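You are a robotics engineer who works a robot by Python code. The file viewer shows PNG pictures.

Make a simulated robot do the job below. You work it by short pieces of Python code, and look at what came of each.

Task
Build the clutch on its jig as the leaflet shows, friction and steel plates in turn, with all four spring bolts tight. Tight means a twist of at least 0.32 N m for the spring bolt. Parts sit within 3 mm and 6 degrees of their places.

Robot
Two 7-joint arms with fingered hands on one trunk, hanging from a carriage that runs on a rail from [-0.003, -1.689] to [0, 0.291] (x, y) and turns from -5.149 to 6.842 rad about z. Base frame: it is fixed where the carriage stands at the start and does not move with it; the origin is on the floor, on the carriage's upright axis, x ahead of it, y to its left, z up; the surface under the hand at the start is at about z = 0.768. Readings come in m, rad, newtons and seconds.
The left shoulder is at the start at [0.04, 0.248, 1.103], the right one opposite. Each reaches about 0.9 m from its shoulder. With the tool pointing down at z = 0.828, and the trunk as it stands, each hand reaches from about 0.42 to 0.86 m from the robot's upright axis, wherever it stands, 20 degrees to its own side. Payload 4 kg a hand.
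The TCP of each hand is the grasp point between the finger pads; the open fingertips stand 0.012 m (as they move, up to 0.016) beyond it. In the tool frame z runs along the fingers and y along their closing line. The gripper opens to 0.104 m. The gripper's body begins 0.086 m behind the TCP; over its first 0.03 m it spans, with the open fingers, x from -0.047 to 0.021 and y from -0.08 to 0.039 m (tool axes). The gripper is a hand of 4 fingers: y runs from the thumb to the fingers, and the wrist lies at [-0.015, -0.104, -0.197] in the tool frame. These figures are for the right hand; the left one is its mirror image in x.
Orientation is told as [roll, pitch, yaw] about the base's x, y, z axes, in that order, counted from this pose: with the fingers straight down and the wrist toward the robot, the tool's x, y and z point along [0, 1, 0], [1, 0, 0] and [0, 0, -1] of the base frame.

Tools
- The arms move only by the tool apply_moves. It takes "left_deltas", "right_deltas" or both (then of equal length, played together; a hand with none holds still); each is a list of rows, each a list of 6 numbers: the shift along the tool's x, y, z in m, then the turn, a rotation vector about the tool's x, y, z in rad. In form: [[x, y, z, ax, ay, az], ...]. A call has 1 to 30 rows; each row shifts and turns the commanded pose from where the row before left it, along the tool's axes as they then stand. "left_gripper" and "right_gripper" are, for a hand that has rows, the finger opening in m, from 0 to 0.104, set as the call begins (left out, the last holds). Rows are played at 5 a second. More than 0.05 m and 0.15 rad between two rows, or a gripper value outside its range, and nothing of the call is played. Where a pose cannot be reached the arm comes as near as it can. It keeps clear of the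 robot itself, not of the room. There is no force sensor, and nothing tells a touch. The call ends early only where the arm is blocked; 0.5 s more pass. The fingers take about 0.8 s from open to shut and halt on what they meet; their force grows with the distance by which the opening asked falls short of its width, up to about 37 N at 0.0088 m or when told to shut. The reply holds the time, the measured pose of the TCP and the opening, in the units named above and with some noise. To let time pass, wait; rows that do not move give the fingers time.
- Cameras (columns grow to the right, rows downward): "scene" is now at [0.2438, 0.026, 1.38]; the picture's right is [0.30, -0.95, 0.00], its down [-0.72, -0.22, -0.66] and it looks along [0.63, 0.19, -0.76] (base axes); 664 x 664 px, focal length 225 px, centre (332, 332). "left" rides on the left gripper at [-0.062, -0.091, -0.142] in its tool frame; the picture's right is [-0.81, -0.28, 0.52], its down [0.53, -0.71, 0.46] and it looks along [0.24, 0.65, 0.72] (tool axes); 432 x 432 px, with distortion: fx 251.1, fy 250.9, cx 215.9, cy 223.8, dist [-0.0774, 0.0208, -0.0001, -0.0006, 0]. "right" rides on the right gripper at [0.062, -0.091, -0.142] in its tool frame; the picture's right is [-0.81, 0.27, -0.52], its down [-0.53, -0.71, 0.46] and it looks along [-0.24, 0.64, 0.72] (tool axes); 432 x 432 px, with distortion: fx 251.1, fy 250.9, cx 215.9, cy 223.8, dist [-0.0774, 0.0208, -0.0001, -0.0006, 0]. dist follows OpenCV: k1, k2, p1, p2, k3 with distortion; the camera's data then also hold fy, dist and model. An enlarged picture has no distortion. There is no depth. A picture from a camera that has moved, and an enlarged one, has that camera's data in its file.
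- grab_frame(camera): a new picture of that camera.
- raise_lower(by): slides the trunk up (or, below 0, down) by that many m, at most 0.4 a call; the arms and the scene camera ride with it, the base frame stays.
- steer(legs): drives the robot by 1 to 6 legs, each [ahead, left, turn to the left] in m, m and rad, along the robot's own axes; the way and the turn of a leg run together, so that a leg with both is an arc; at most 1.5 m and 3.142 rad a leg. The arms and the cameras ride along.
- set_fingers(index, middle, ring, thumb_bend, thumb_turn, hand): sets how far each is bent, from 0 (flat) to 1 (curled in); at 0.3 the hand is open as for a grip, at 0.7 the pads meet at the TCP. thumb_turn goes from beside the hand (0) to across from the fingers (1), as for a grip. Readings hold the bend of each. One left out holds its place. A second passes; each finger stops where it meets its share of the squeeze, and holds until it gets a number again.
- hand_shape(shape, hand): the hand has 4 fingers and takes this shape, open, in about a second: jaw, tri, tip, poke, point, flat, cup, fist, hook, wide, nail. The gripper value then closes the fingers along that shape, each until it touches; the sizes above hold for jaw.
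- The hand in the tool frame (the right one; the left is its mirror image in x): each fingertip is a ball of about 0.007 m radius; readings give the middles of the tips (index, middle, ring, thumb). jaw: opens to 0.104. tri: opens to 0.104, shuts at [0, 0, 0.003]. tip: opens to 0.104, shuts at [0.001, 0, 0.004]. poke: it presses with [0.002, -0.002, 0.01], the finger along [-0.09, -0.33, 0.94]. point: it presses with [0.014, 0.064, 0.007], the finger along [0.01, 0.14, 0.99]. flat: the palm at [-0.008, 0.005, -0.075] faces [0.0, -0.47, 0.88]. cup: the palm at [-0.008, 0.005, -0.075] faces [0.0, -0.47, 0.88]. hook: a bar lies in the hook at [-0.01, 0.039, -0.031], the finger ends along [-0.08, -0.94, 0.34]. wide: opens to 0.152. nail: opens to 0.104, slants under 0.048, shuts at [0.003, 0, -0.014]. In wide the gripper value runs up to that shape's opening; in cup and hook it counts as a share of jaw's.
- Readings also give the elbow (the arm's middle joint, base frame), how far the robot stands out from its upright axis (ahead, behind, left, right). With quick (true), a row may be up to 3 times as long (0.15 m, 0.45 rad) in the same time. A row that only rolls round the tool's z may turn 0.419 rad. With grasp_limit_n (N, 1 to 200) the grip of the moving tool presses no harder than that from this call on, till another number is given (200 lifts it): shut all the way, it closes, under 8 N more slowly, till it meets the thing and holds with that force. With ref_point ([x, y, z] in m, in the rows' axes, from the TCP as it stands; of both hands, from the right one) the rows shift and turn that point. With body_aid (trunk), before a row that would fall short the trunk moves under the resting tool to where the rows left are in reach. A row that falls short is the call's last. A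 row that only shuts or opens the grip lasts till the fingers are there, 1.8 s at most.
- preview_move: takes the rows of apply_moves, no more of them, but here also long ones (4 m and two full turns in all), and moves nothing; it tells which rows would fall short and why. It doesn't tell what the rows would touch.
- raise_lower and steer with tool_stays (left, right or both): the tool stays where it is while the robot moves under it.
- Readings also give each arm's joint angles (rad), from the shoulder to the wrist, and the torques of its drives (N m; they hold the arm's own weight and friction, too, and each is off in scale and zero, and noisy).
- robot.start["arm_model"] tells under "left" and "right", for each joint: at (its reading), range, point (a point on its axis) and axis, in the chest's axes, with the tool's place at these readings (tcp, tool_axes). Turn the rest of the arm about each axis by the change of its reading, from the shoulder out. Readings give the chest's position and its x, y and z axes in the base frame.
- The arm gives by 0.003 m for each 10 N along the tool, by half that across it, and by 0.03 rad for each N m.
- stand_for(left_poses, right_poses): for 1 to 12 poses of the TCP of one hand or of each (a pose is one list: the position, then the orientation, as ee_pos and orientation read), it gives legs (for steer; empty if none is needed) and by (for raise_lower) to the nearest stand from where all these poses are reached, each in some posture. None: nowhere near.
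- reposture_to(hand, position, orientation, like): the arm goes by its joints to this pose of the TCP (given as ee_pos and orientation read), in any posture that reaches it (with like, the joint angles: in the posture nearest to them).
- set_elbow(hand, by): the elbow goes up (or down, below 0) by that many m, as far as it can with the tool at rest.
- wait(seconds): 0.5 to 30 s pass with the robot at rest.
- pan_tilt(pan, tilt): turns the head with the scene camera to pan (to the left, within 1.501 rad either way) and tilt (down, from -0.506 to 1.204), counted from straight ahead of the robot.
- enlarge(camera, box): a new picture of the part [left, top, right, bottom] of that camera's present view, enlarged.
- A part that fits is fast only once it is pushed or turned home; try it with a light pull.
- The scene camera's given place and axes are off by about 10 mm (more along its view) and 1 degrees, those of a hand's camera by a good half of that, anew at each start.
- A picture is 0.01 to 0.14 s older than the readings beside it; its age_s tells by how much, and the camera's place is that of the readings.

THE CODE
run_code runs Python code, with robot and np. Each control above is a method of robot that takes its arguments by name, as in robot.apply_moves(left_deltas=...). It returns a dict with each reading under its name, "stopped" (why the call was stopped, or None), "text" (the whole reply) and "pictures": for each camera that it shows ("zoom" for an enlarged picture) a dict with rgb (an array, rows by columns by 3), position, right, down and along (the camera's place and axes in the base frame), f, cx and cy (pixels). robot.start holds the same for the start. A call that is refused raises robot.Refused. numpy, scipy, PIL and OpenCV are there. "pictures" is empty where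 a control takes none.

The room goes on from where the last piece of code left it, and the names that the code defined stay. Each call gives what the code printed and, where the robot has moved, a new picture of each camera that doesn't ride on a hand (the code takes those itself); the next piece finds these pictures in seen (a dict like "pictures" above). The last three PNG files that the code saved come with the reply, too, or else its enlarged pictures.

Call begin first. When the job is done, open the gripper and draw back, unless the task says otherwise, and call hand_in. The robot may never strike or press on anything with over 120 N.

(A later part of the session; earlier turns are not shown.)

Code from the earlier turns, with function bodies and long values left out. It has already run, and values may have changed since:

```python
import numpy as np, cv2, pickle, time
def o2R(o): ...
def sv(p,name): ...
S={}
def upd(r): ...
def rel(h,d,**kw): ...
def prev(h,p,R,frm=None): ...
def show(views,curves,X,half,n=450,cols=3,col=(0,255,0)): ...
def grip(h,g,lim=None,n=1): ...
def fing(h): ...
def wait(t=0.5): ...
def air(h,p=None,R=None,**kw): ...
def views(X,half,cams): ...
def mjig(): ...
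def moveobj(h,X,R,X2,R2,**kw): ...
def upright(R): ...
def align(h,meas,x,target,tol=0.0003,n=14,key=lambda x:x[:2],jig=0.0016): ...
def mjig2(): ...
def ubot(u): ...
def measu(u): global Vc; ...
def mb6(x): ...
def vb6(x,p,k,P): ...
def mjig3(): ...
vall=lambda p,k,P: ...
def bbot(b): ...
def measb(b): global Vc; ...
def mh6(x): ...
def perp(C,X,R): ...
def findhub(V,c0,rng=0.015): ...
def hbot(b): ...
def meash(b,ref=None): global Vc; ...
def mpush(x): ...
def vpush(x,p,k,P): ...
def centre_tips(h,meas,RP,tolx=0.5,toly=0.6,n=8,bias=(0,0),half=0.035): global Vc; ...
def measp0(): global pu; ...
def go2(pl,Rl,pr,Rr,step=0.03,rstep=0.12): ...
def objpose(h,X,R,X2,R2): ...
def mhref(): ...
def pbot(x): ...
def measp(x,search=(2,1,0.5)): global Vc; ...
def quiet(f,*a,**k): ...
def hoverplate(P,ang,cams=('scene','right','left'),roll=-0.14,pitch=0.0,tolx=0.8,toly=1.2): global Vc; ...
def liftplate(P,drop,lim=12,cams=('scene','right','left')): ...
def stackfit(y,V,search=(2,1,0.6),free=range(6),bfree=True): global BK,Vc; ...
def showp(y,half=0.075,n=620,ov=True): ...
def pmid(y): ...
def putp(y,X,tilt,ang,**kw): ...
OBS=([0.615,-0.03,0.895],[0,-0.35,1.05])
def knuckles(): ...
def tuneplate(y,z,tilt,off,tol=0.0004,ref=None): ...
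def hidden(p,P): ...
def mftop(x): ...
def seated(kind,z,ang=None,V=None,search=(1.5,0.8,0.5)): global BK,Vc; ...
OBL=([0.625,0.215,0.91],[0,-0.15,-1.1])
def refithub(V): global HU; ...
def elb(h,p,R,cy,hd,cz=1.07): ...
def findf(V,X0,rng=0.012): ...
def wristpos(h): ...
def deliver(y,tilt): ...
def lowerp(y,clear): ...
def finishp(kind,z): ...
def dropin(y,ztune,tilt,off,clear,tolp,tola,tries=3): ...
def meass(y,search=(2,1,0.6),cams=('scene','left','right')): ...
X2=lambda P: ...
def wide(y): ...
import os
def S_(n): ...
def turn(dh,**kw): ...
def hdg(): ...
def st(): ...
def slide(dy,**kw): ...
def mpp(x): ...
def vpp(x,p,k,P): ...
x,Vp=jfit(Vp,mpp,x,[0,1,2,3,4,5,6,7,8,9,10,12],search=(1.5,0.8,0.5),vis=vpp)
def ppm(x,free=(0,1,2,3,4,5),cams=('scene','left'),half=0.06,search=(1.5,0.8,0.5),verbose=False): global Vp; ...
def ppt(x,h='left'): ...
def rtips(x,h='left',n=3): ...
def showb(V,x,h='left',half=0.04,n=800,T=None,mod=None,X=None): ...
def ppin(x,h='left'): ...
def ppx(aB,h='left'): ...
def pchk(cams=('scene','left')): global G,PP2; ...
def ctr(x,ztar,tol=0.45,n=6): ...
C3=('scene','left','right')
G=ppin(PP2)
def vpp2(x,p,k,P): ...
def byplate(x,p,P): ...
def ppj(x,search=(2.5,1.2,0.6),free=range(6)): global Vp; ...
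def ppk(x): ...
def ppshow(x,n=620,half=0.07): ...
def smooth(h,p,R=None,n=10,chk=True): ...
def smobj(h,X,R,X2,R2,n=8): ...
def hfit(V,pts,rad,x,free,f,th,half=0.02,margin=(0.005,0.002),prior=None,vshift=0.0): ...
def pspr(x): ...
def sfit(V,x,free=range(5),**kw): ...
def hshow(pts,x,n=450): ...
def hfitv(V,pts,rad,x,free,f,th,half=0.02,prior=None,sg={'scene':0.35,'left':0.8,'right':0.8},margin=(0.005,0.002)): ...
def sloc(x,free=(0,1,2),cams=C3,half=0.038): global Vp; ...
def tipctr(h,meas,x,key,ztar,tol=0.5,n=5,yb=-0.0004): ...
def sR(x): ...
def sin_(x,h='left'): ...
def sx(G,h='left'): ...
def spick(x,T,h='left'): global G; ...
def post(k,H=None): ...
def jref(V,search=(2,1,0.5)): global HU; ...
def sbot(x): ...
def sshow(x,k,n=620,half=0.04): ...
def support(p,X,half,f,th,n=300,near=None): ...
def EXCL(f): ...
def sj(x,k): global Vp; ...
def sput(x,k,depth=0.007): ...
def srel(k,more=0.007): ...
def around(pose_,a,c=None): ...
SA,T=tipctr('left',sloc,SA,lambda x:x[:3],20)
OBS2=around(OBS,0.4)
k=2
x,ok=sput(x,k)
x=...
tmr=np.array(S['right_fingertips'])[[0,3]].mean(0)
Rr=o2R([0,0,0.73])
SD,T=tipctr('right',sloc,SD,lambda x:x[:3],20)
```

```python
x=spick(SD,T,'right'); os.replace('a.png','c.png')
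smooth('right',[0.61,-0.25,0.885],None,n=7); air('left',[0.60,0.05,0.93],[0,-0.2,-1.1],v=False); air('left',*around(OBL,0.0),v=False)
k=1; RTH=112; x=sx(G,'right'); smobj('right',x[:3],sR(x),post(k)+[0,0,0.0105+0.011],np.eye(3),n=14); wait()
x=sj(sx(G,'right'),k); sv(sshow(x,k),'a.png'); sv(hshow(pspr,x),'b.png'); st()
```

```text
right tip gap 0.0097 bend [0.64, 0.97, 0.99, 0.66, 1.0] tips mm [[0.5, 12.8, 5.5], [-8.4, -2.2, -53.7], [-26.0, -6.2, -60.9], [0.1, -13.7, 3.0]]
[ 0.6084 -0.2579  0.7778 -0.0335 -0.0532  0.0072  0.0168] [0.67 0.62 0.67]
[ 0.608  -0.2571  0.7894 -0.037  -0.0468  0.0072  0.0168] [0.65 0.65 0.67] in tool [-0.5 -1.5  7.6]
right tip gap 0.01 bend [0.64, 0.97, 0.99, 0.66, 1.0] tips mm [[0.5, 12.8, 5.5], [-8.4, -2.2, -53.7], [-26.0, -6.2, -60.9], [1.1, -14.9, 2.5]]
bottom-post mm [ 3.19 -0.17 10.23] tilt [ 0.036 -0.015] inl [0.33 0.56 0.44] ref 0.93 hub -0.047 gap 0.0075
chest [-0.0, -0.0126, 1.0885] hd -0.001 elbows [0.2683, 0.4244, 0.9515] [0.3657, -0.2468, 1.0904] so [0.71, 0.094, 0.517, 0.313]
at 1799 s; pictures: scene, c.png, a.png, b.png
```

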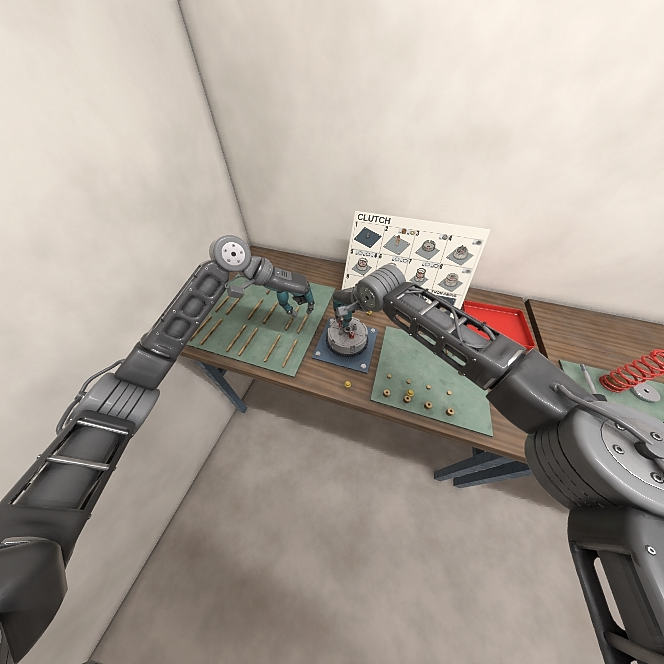

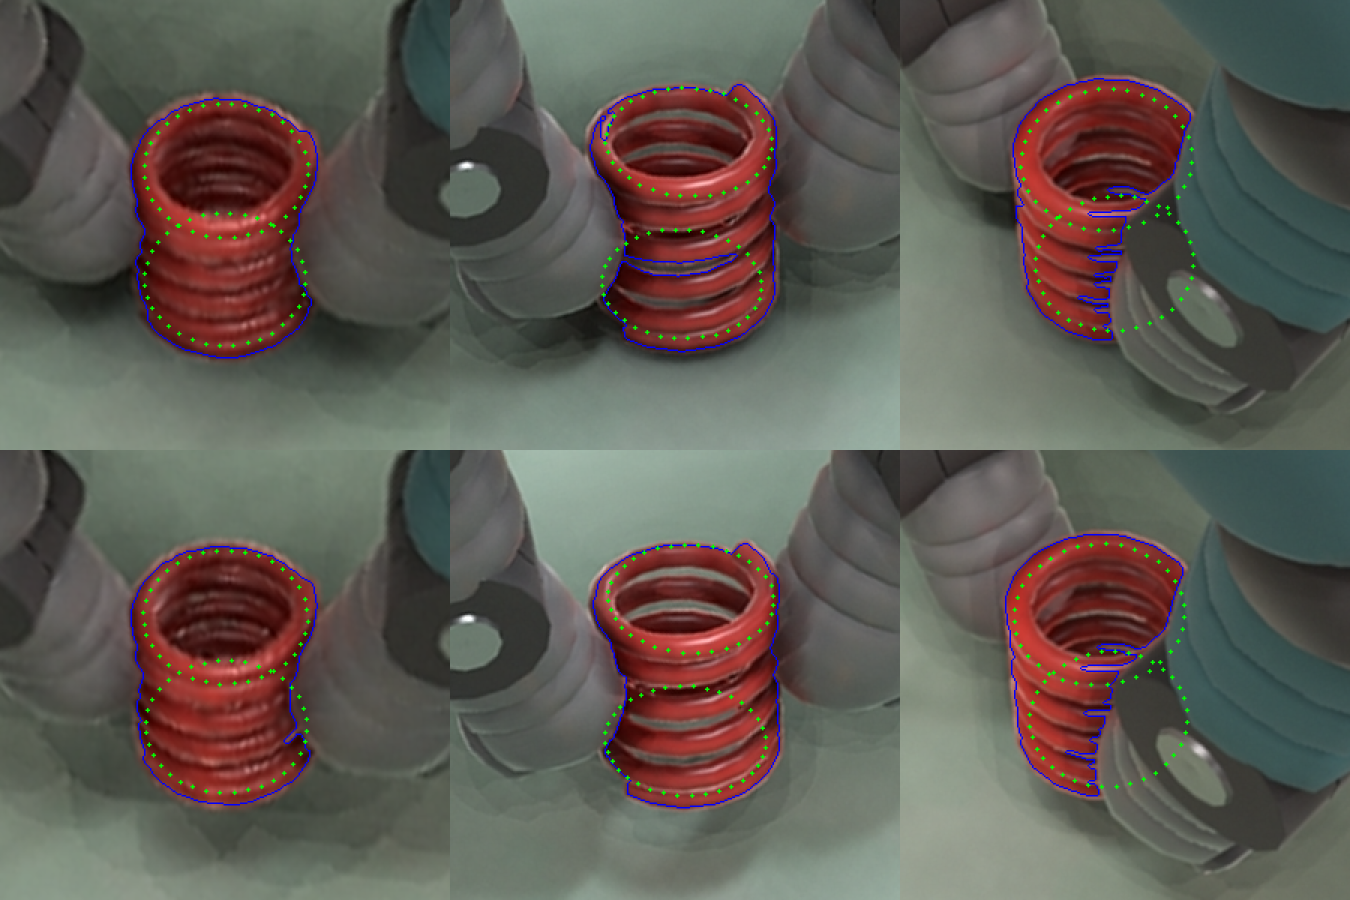

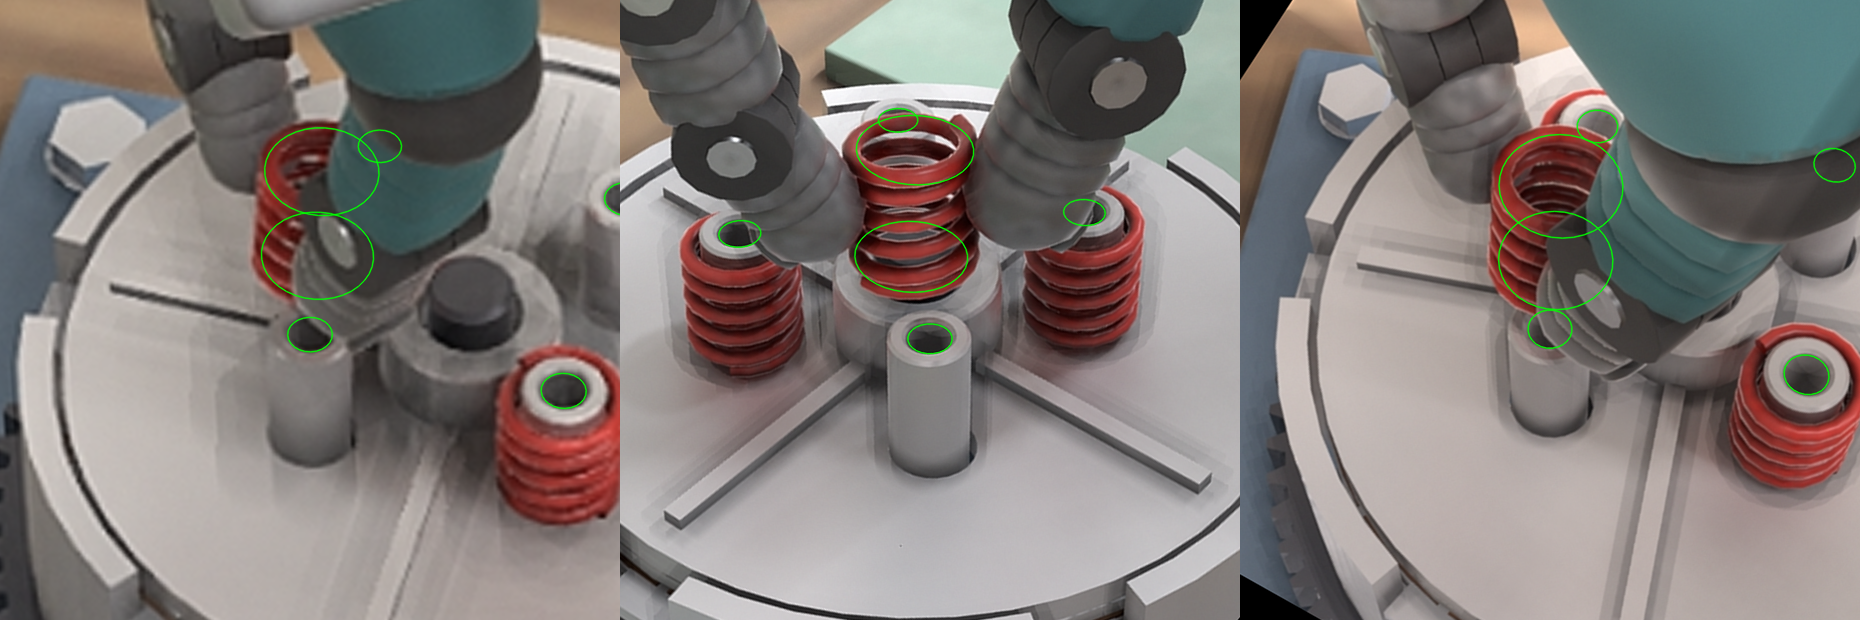

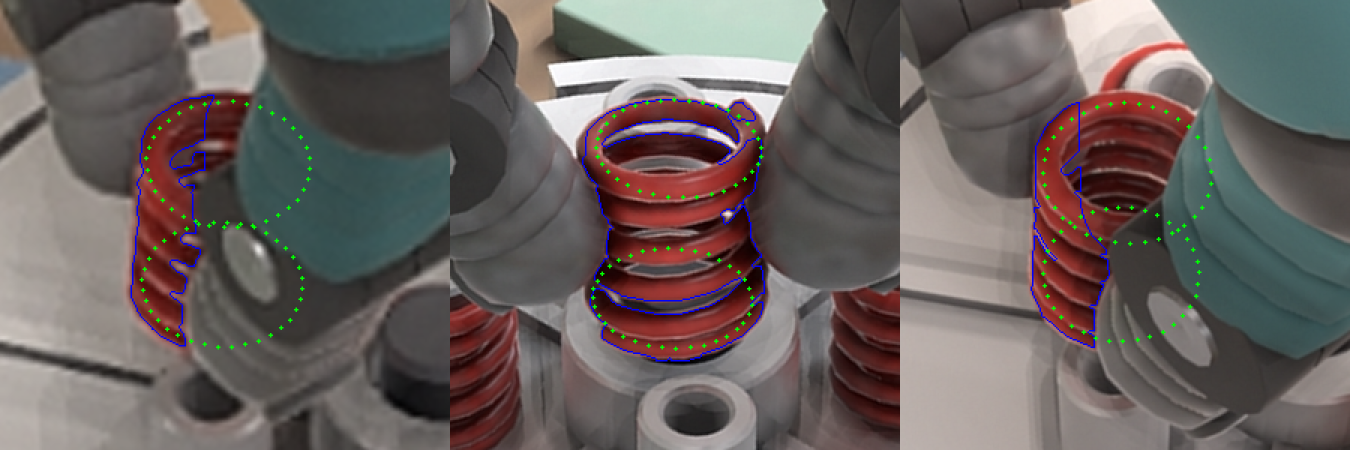

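```python
RTH=100; x=sj(x,k); sv(hshow(pspr,x),'c.png'); x,ok=sput(x,k); print(ok)
if ok: x=srel(k)
```

```text
bottom-post mm [ 3.12 -0.14 10.25] tilt [ 0.037 -0.009] inl [0.35 0.58 0.44] ref 0.93 hub -0.047 gap 0.0075
bottom-post mm [ 0.56 -0.52  3.5 ] tilt [0.012 0.008] inl [0.4  0.65 0.42] ref 0.92 hub -0.045 gap 0.0075
bottom-post mm [0.23 0.37 4.88] tilt [0.01  0.006] inl [0.38 0.62 0.42] ref 0.92 hub -0.044 gap 0.0075
bottom-post mm [0.22 0.38 3.7 ] tilt [0.009 0.009] inl [0.35 0.67 0.44] ref 0.91 hub -0.044 gap 0.0075
bottom-post mm [0.2  0.39 4.72] tilt [0.011 0.003] inl [0.4  0.65 0.42] ref 0.92 hub -0.044 gap 0.0075
bottom-post mm [0.21 0.28 3.57] tilt [0.012 0.009] inl [0.35 0.65 0.42] ref 0.92 hub -0.047 gap 0.0075
bottom-post mm [0.2  0.34 4.87] tilt [0.011 0.003] inl [0.35 0.65 0.44] ref 0.91 hub -0.042 gap 0.0075
aligned after 5 e mm [0.15 0.25]
bottom-post mm [ 0.03 -0.1  -1.34] tilt [-0.004 -0.006] inl [0.4  0.65 0.42] ref 0.92 hub -0.042 gap 0.0075
F [-0.11 -0.11 -0.17]
bottom-post mm [ 0.19 -0.16 -4.43] tilt [-0.002  0.004] inl [0.38 0.65 0.44] ref 0.87 hub -0.042 gap 0.0075
F [ 0.02  0.56 -0.46]
bottom-post mm [-0.12 -0.07 -6.53] tilt [ 0.002 -0.003] inl [0.4  0.65 0.44] ref 0.91 hub -0.051 gap 0.0075
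F [ 0.29  0.73 -0.73]
True
F [ 0.02 -0.09  0.1 ]
bottom-post mm [ -0.31   0.55 -20.5 ] tilt [ 0.017 -0.009] inl [0.65 0.73 0.67] ref 0.95 hub -0.048 gap 0.0258
at 1819 s; pictures: scene, c.png, a.png, b.png
```

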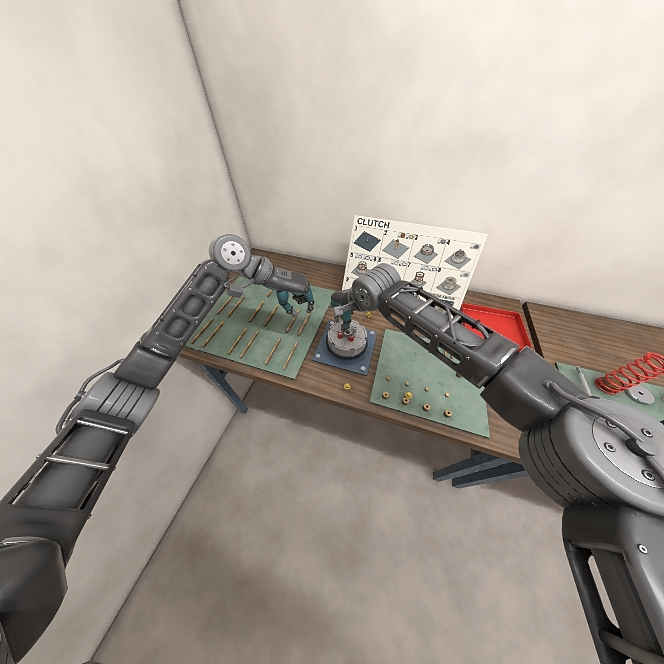

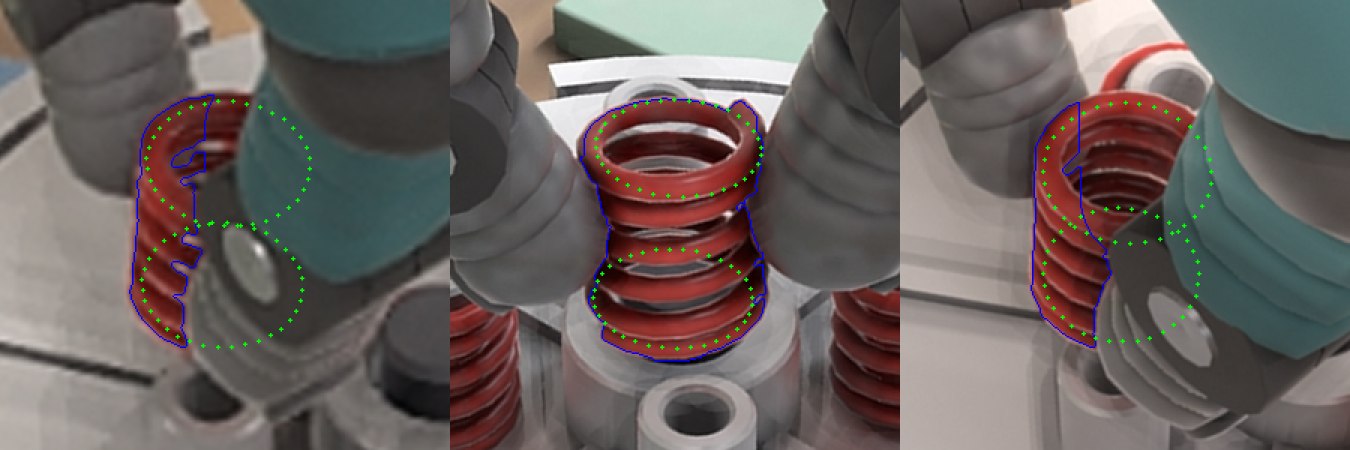

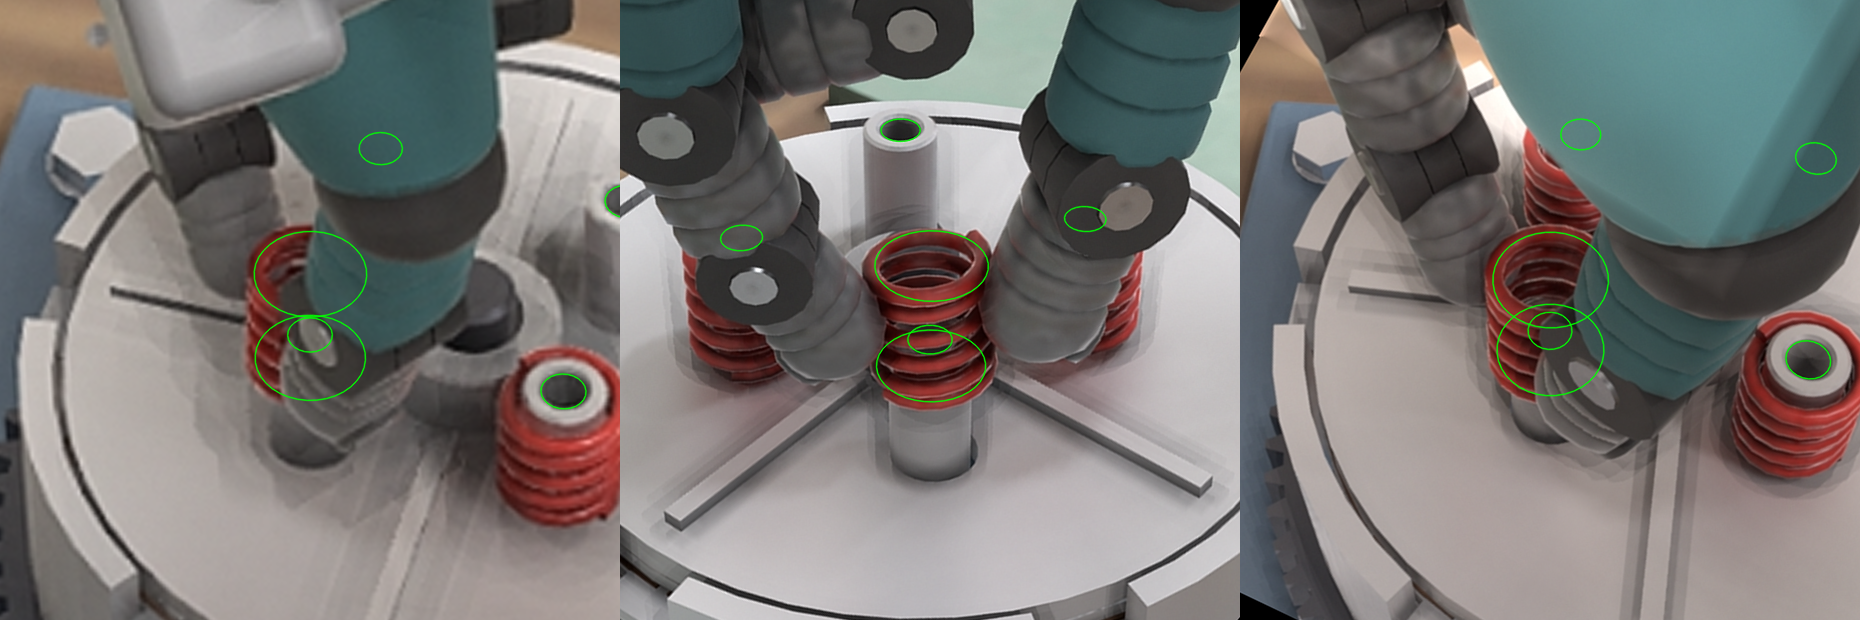

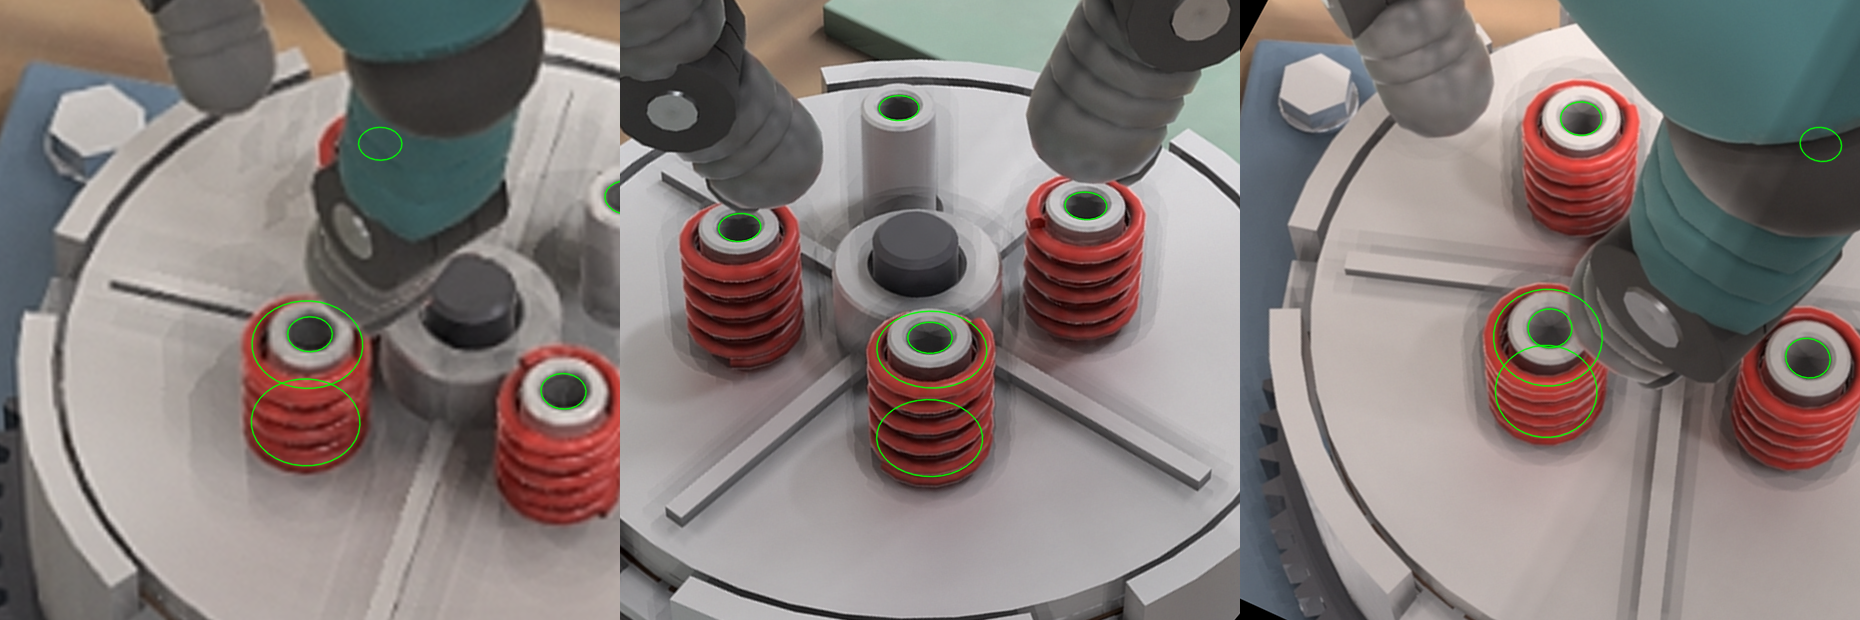

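```python
smooth('right',[0.70,-0.06,0.89],Rr,n=7); turn(0.27,tool_stays='both'); upd(robot.pan_tilt(pan=-0.1,tilt=0.85))
SC=np.array([0.8055,-0.0547,0.7698,0,0,0.0072,0.0168]); grip('right',0.026,200)
print(prev('right',SC[:3]-Rr@tmr,Rr)[:100])
air('right',SC[:3]+[0,0,0.08],Rr,v=False); air('left',[0.69,0.09,0.915],[0,-0.35,-0.75],v=False); air('right',SC[:3]+[0,0,0.03]-Rr@tmr,Rr,v=False)
RTH=125; SC=sloc(SC); SC,T=tipctr('right',sloc,SC,lambda x:x[:3],20); st()
sv(showb(Vp,SC,h='right',T=T,half=0.05,n=620,mod=lambda x:[pspr(x)[:37],pspr(x)[37:]]),'a.png')
```

```text
chest [-0.0001, -0.0138, 1.1098] hd 0.270 elbows [0.242, 0.3788, 1.0012] [0.391, -0.3973, 1.105] so [0.714, 0.094, 0.392, 0.545]
every row is in reach
right fingertips at the last pose, as now bent (base frame): [[0.82, -0.041, 0
obj [ 0.807  -0.0544  0.7678] tips off [ 0.25 -0.49] read [-1.2  0.3] h [29.9 31.1] inl [0.69 0.69 0.9 ]
obj [ 0.807  -0.0546  0.7682] tips off [0.29 0.32] read [-2.1  1.7] h [19.5 20.5] inl [0.79 0.65 0.88]
chest [-0.0001, -0.0136, 1.1098] hd 0.270 elbows [0.2539, 0.3163, 0.9682] [0.424, -0.2829, 1.0476] so [0.815, 0.094, 0.33, 0.437]
at 1831 s; pictures: scene, a.png
```

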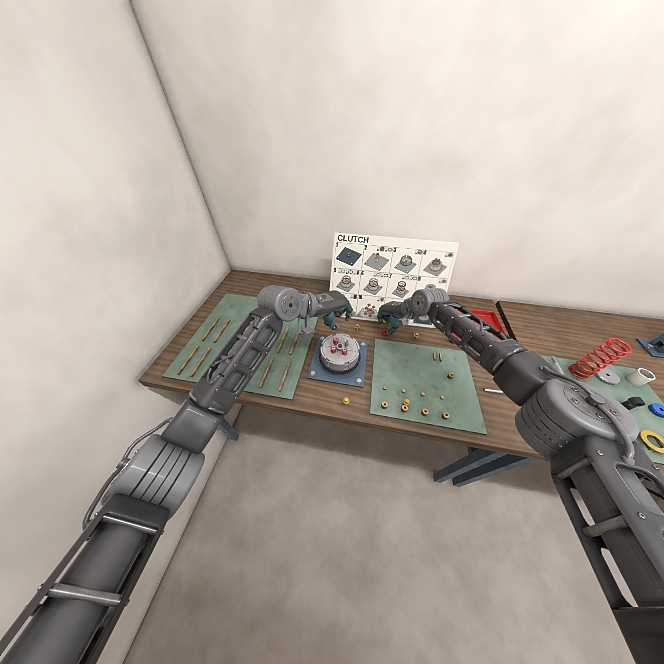

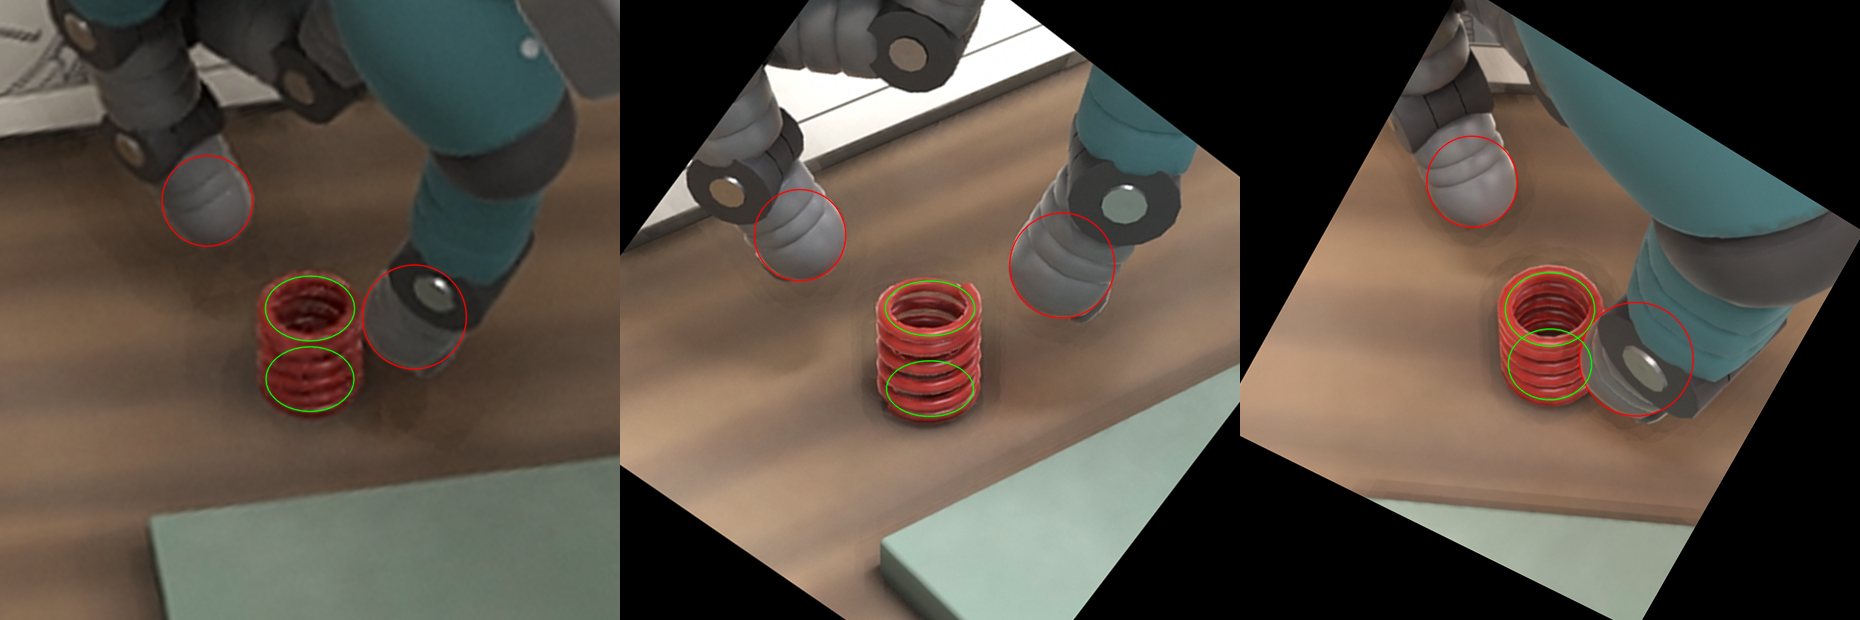

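```python
T[:,2]-=0.0005
x=spick(SC,T,'right'); os.replace('a.png','c.png')
smooth('right',[0.785,-0.05,0.885],None,n=7); air('left',*around(OBL,0.0),v=False)
k=3; RTH=100; x=sx(G,'right'); smobj('right',x[:3],sR(x),post(k)+[0,0,0.0105+0.011],np.eye(3),n=10); upd(robot.pan_tilt(pan=0.0,tilt=0.9))
x=sj(sx(G,'right'),k); x=sj(x,k); sv(sshow(x,k),'a.png'); sv(hshow(pspr,x),'b.png'); st()
```

```text
right tip gap 0.0158 bend [0.65, 0.98, 1.0, 0.64, 1.0] tips mm [[0.7, 12.0, 4.3], [-8.9, -2.9, -55.5], [-25.0, -6.2, -62.2], [-0.4, -14.3, 2.2]]
[ 0.8049 -0.0544  0.7705  0.0058 -0.0427  0.0072  0.0168] [0.73 0.65 0.81]
[ 0.805  -0.0546  0.7817  0.0012 -0.046   0.0072  0.0168] [0.67 0.6  0.79] in tool [-0.4 -0.8  7.3]
right tip gap 0.0158 bend [0.65, 0.98, 1.0, 0.64, 1.0] tips mm [[0.7, 12.0, 4.3], [-8.9, -2.9, -55.5], [-25.0, -6.2, -62.2], [-0.4, -14.3, 2.2]]
bottom-post mm [-0.15  0.75 11.15] tilt [-0.015 -0.017] inl [0.44 0.54 0.75] ref 0.94 hub -0.051 gap 0.0139
bottom-post mm [-0.16  0.76 11.17] tilt [-0.015 -0.016] inl [0.44 0.52 0.77] ref 0.94 hub -0.051 gap 0.0139
chest [0.0007, -0.0133, 1.1061] hd 0.270 elbows [0.2438, 0.374, 0.9865] [0.4271, -0.3021, 1.0951] so [0.734, 0.094, 0.389, 0.461]
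at 1842 s; pictures: scene, c.png, a.png, b.png
```

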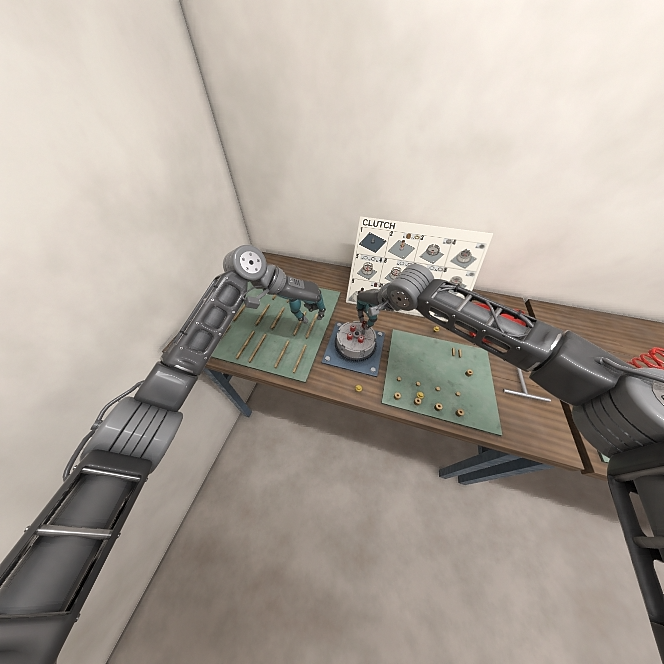

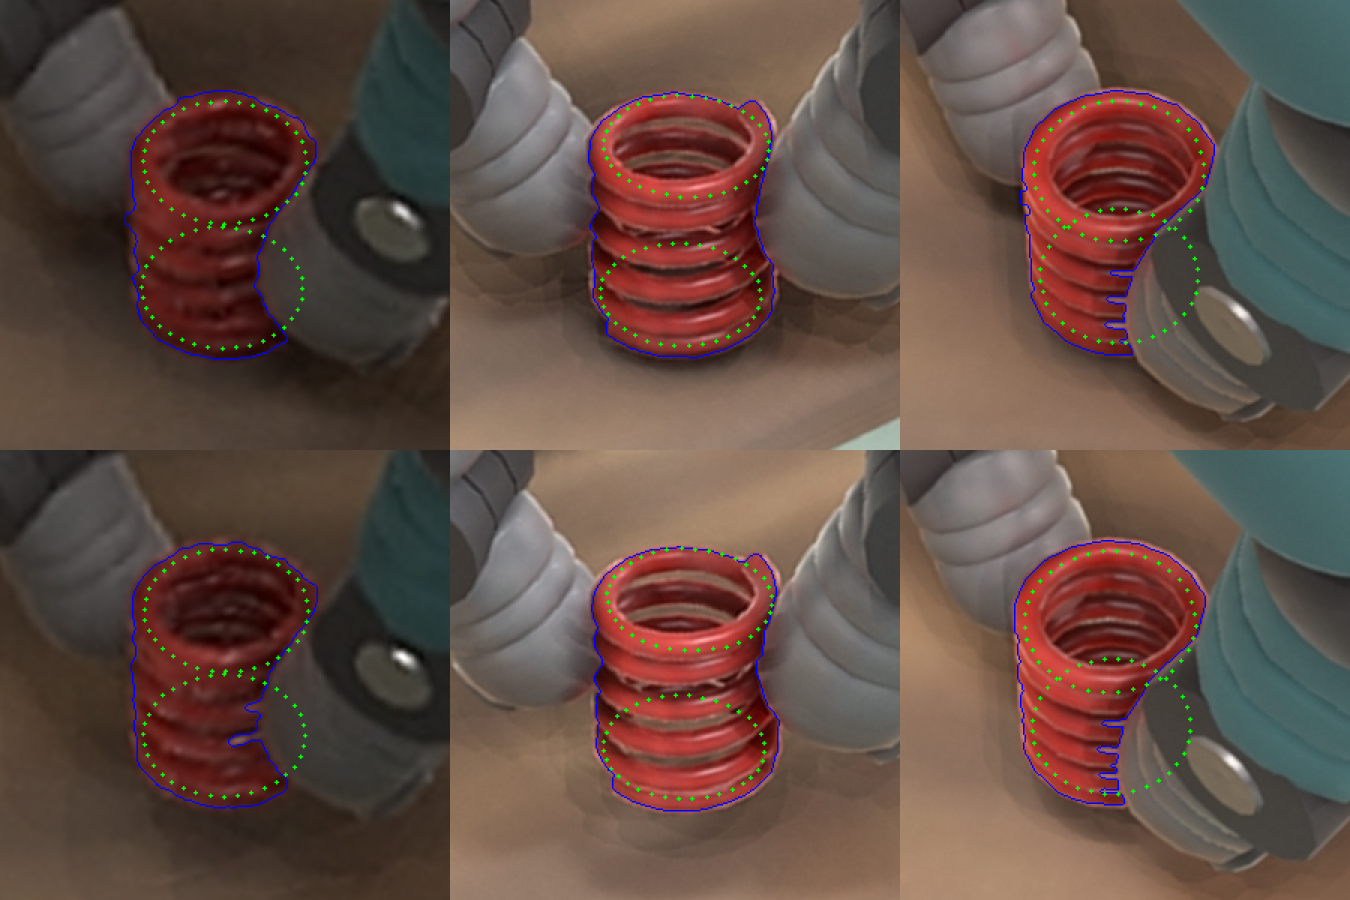

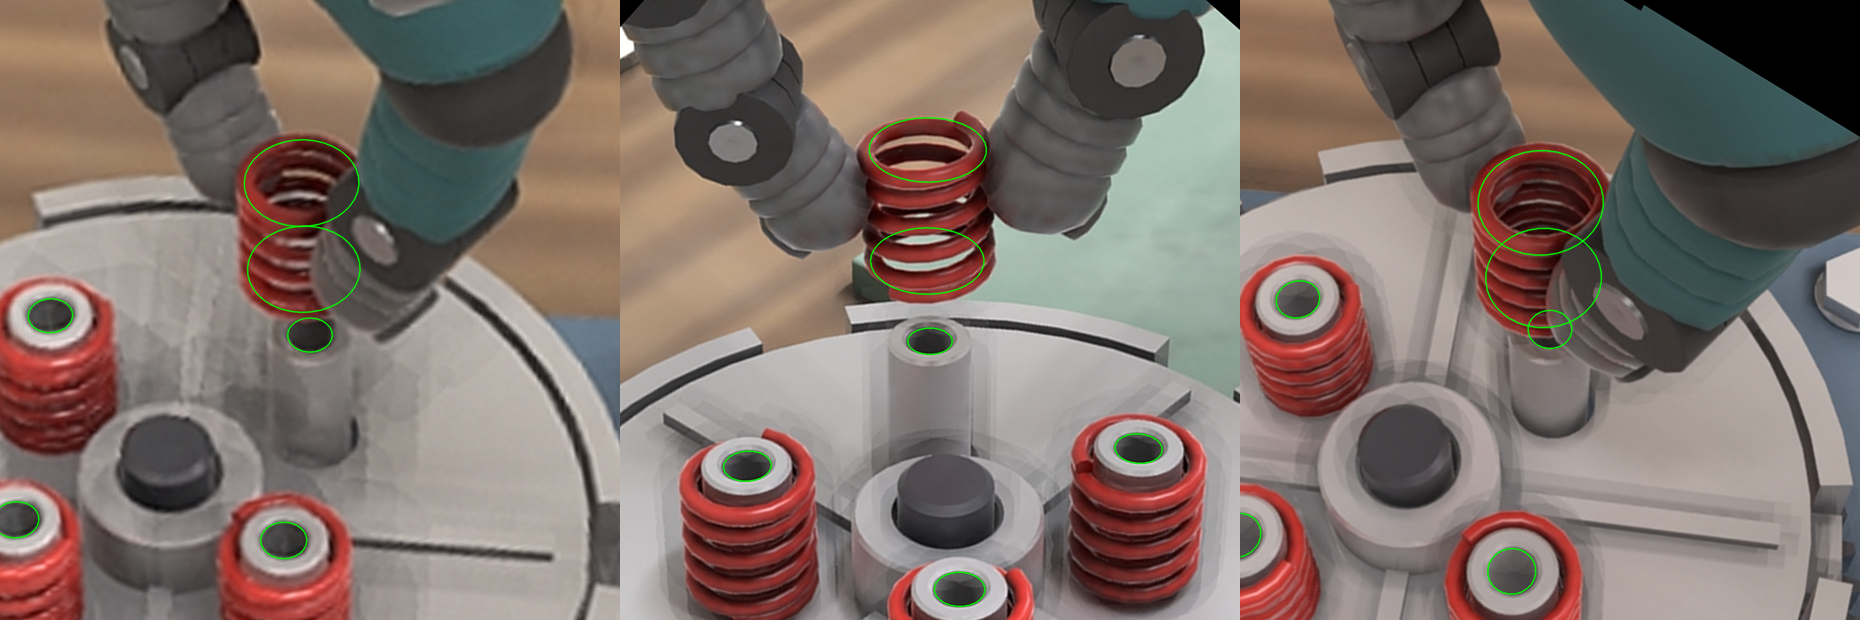

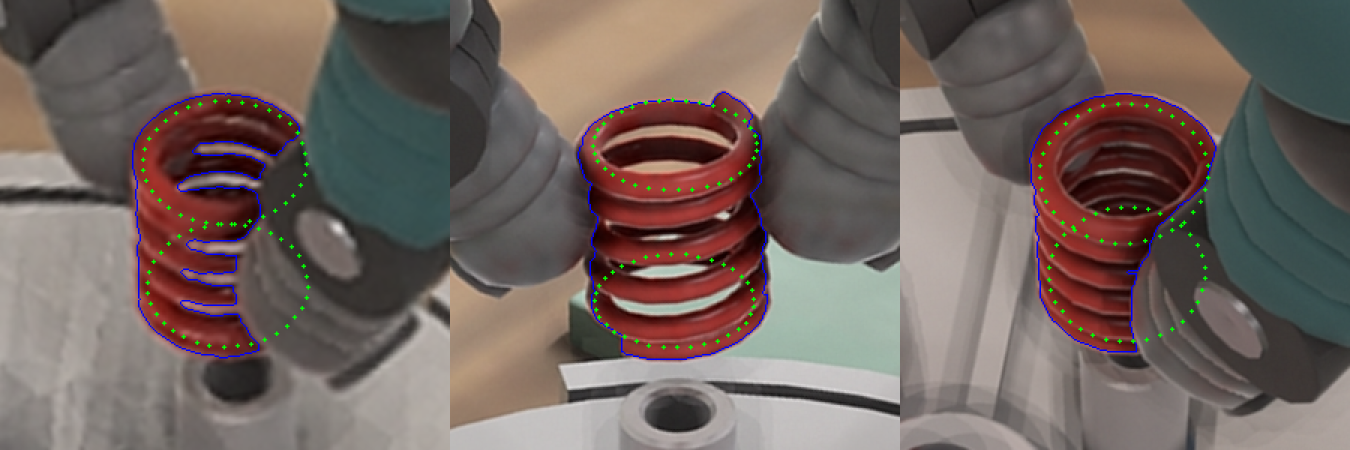

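```python
x,ok=sput(x,k); print(ok)
if ok: x=srel(k)
```

```text
bottom-post mm [-0.4   0.07  3.65] tilt [ 0.005 -0.016] inl [0.48 0.54 0.77] ref 0.92 hub -0.048 gap 0.0139
bottom-post mm [0.51 0.21 4.56] tilt [-0.003 -0.003] inl [0.62 0.56 0.75] ref 0.94 hub -0.049 gap 0.0139
bottom-post mm [0.58 0.42 3.56] tilt [ 0.003 -0.014] inl [0.52 0.52 0.75] ref 0.93 hub -0.052 gap 0.0139
bottom-post mm [0.55 0.12 4.4 ] tilt [-0.006 -0.006] inl [0.58 0.54 0.75] ref 0.95 hub -0.050 gap 0.0133
bottom-post mm [ 0.63 -0.48  2.9 ] tilt [ 0.002 -0.025] inl [0.67 0.56 0.75] ref 0.94 hub -0.049 gap 0.0124
bottom-post mm [0.16 0.32 4.72] tilt [ 0.011 -0.025] inl [0.54 0.58 0.69] ref 0.95 hub -0.050 gap 0.0125
aligned after 5 e mm [0.05 0.26]
bottom-post mm [ 0.11 -0.31 -1.46] tilt [0.004 0.002] inl [0.44 0.56 0.73] ref 0.93 hub -0.050 gap 0.0138
F [ 0.21  0.52 -0.04]
bottom-post mm [-0.15 -0.03 -3.14] tilt [ 0.009 -0.019] inl [0.42 0.56 0.73] ref 0.93 hub -0.050 gap 0.0158
F [ 0.1   0.58 -0.03]
bottom-post mm [-0.02  0.02 -7.26] tilt [ 0.009 -0.018] inl [0.46 0.56 0.77] ref 0.95 hub -0.049 gap 0.0158
F [ 0.19 -0.08 -0.3 ]
True
F [-0.02 -0.07  0.06]
bottom-post mm [  0.06  -0.26 -20.27] tilt [-0.007 -0.041] inl [0.58 0.38 0.79] ref 0.96 hub -0.050 gap 0.0248
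at 1862 s; pictures: scene, a.png, b.png
```

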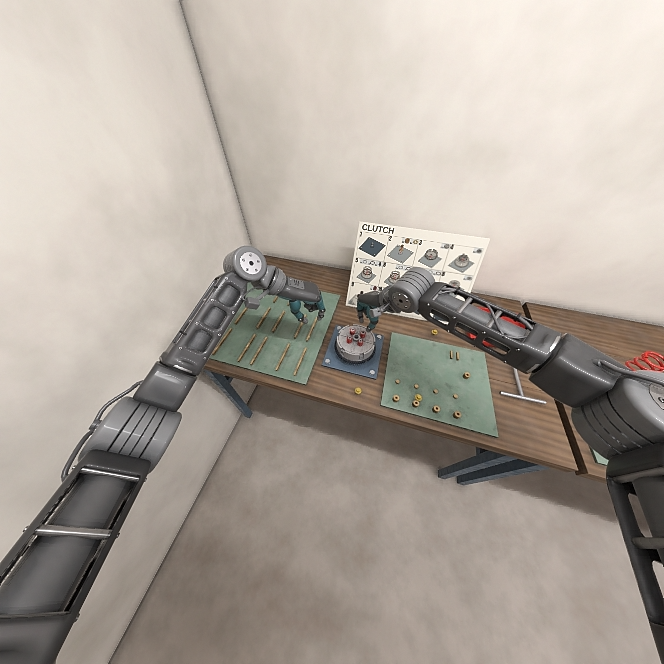

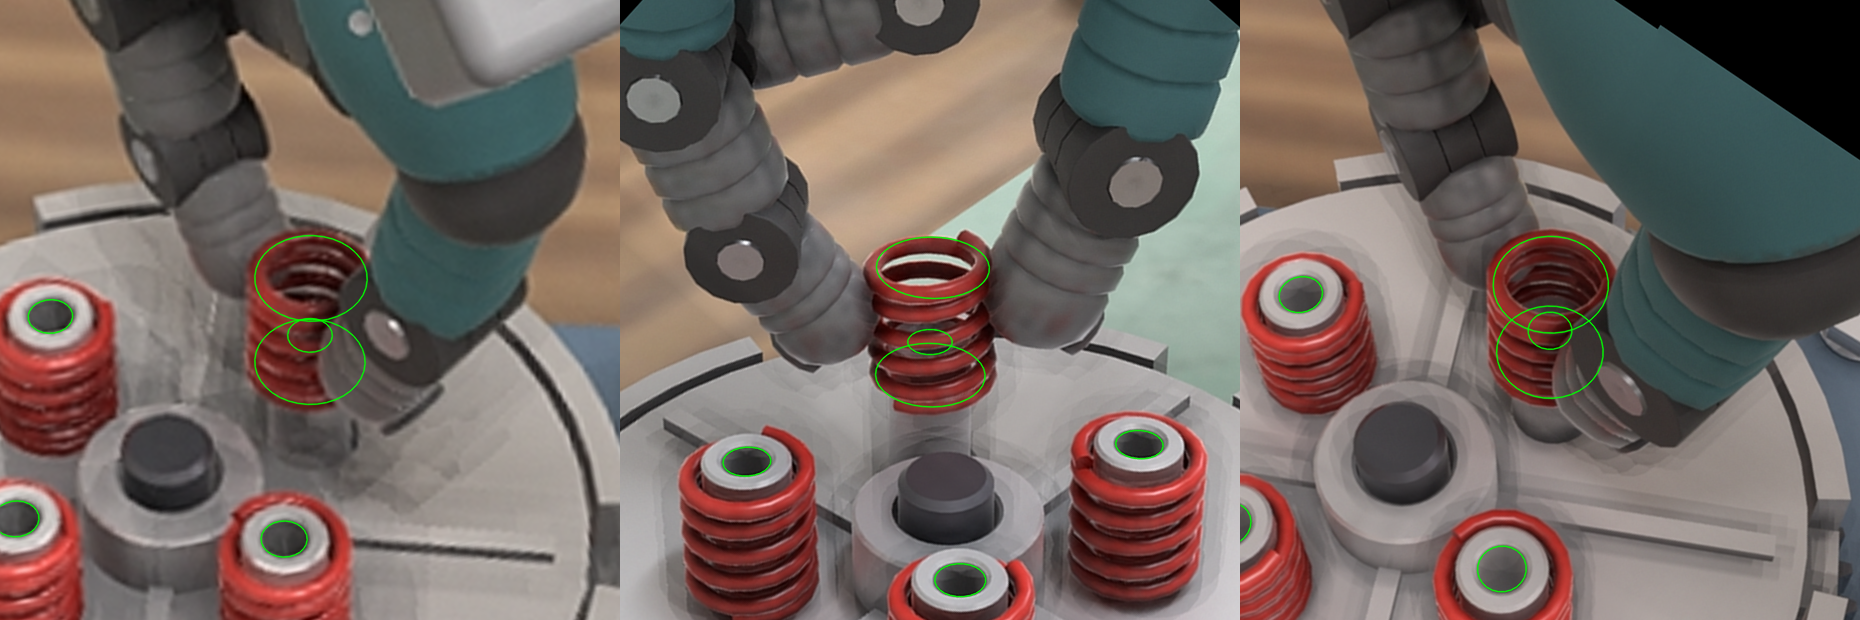

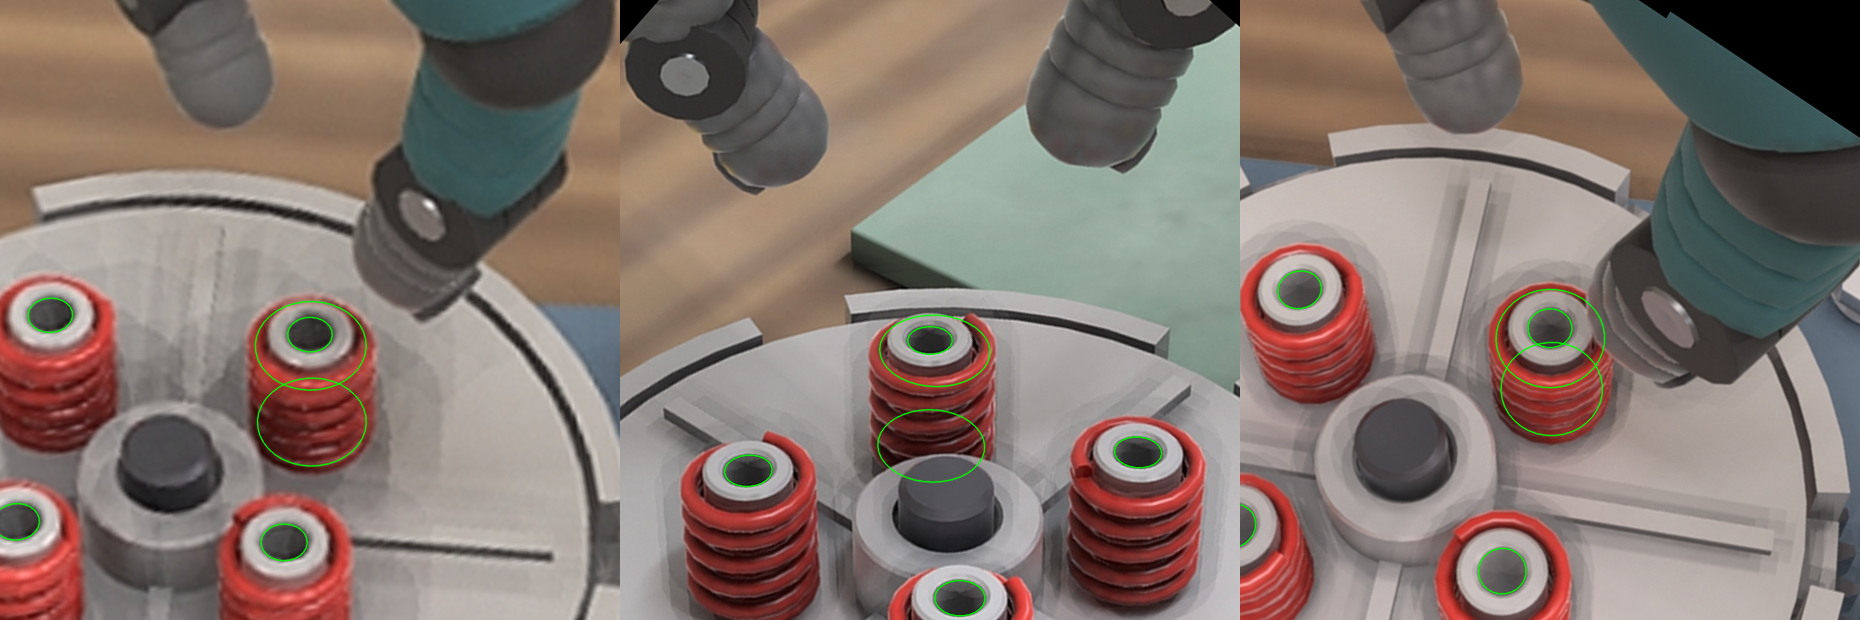

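```python
smooth('right',[0.72,-0.06,0.90],o2R([0,-0.2,0.6]),n=6); air('right',[0.75,-0.03,0.835],[0,-0.62,0.55],v=False); wait()
X=np.array([0.8157,0.0457,0.772]); V=views(X,0.02,C3); a=show(V,[],X,0.018,620)
air('right',[0.72,-0.06,0.90],[0,-0.2,0.6],v=False); air('right',[0.74,-0.36,0.88],[0,0,-0.3],v=False); wait()
X=np.array([0.70,-0.41,0.768]); V=views(X,0.11,['scene','right']); b=show(V,[],X,0.11,930)
sv(a,'a.png'); sv(b,'b.png'); st()
```

```text
chest [0.0002, -0.0127, 1.1209] hd 0.270 elbows [0.2417, 0.3759, 1.0035] [0.3162, -0.4873, 1.113] so [0.713, 0.094, 0.391, 0.607]
at 1869 s; pictures: scene, a.png, b.png
```

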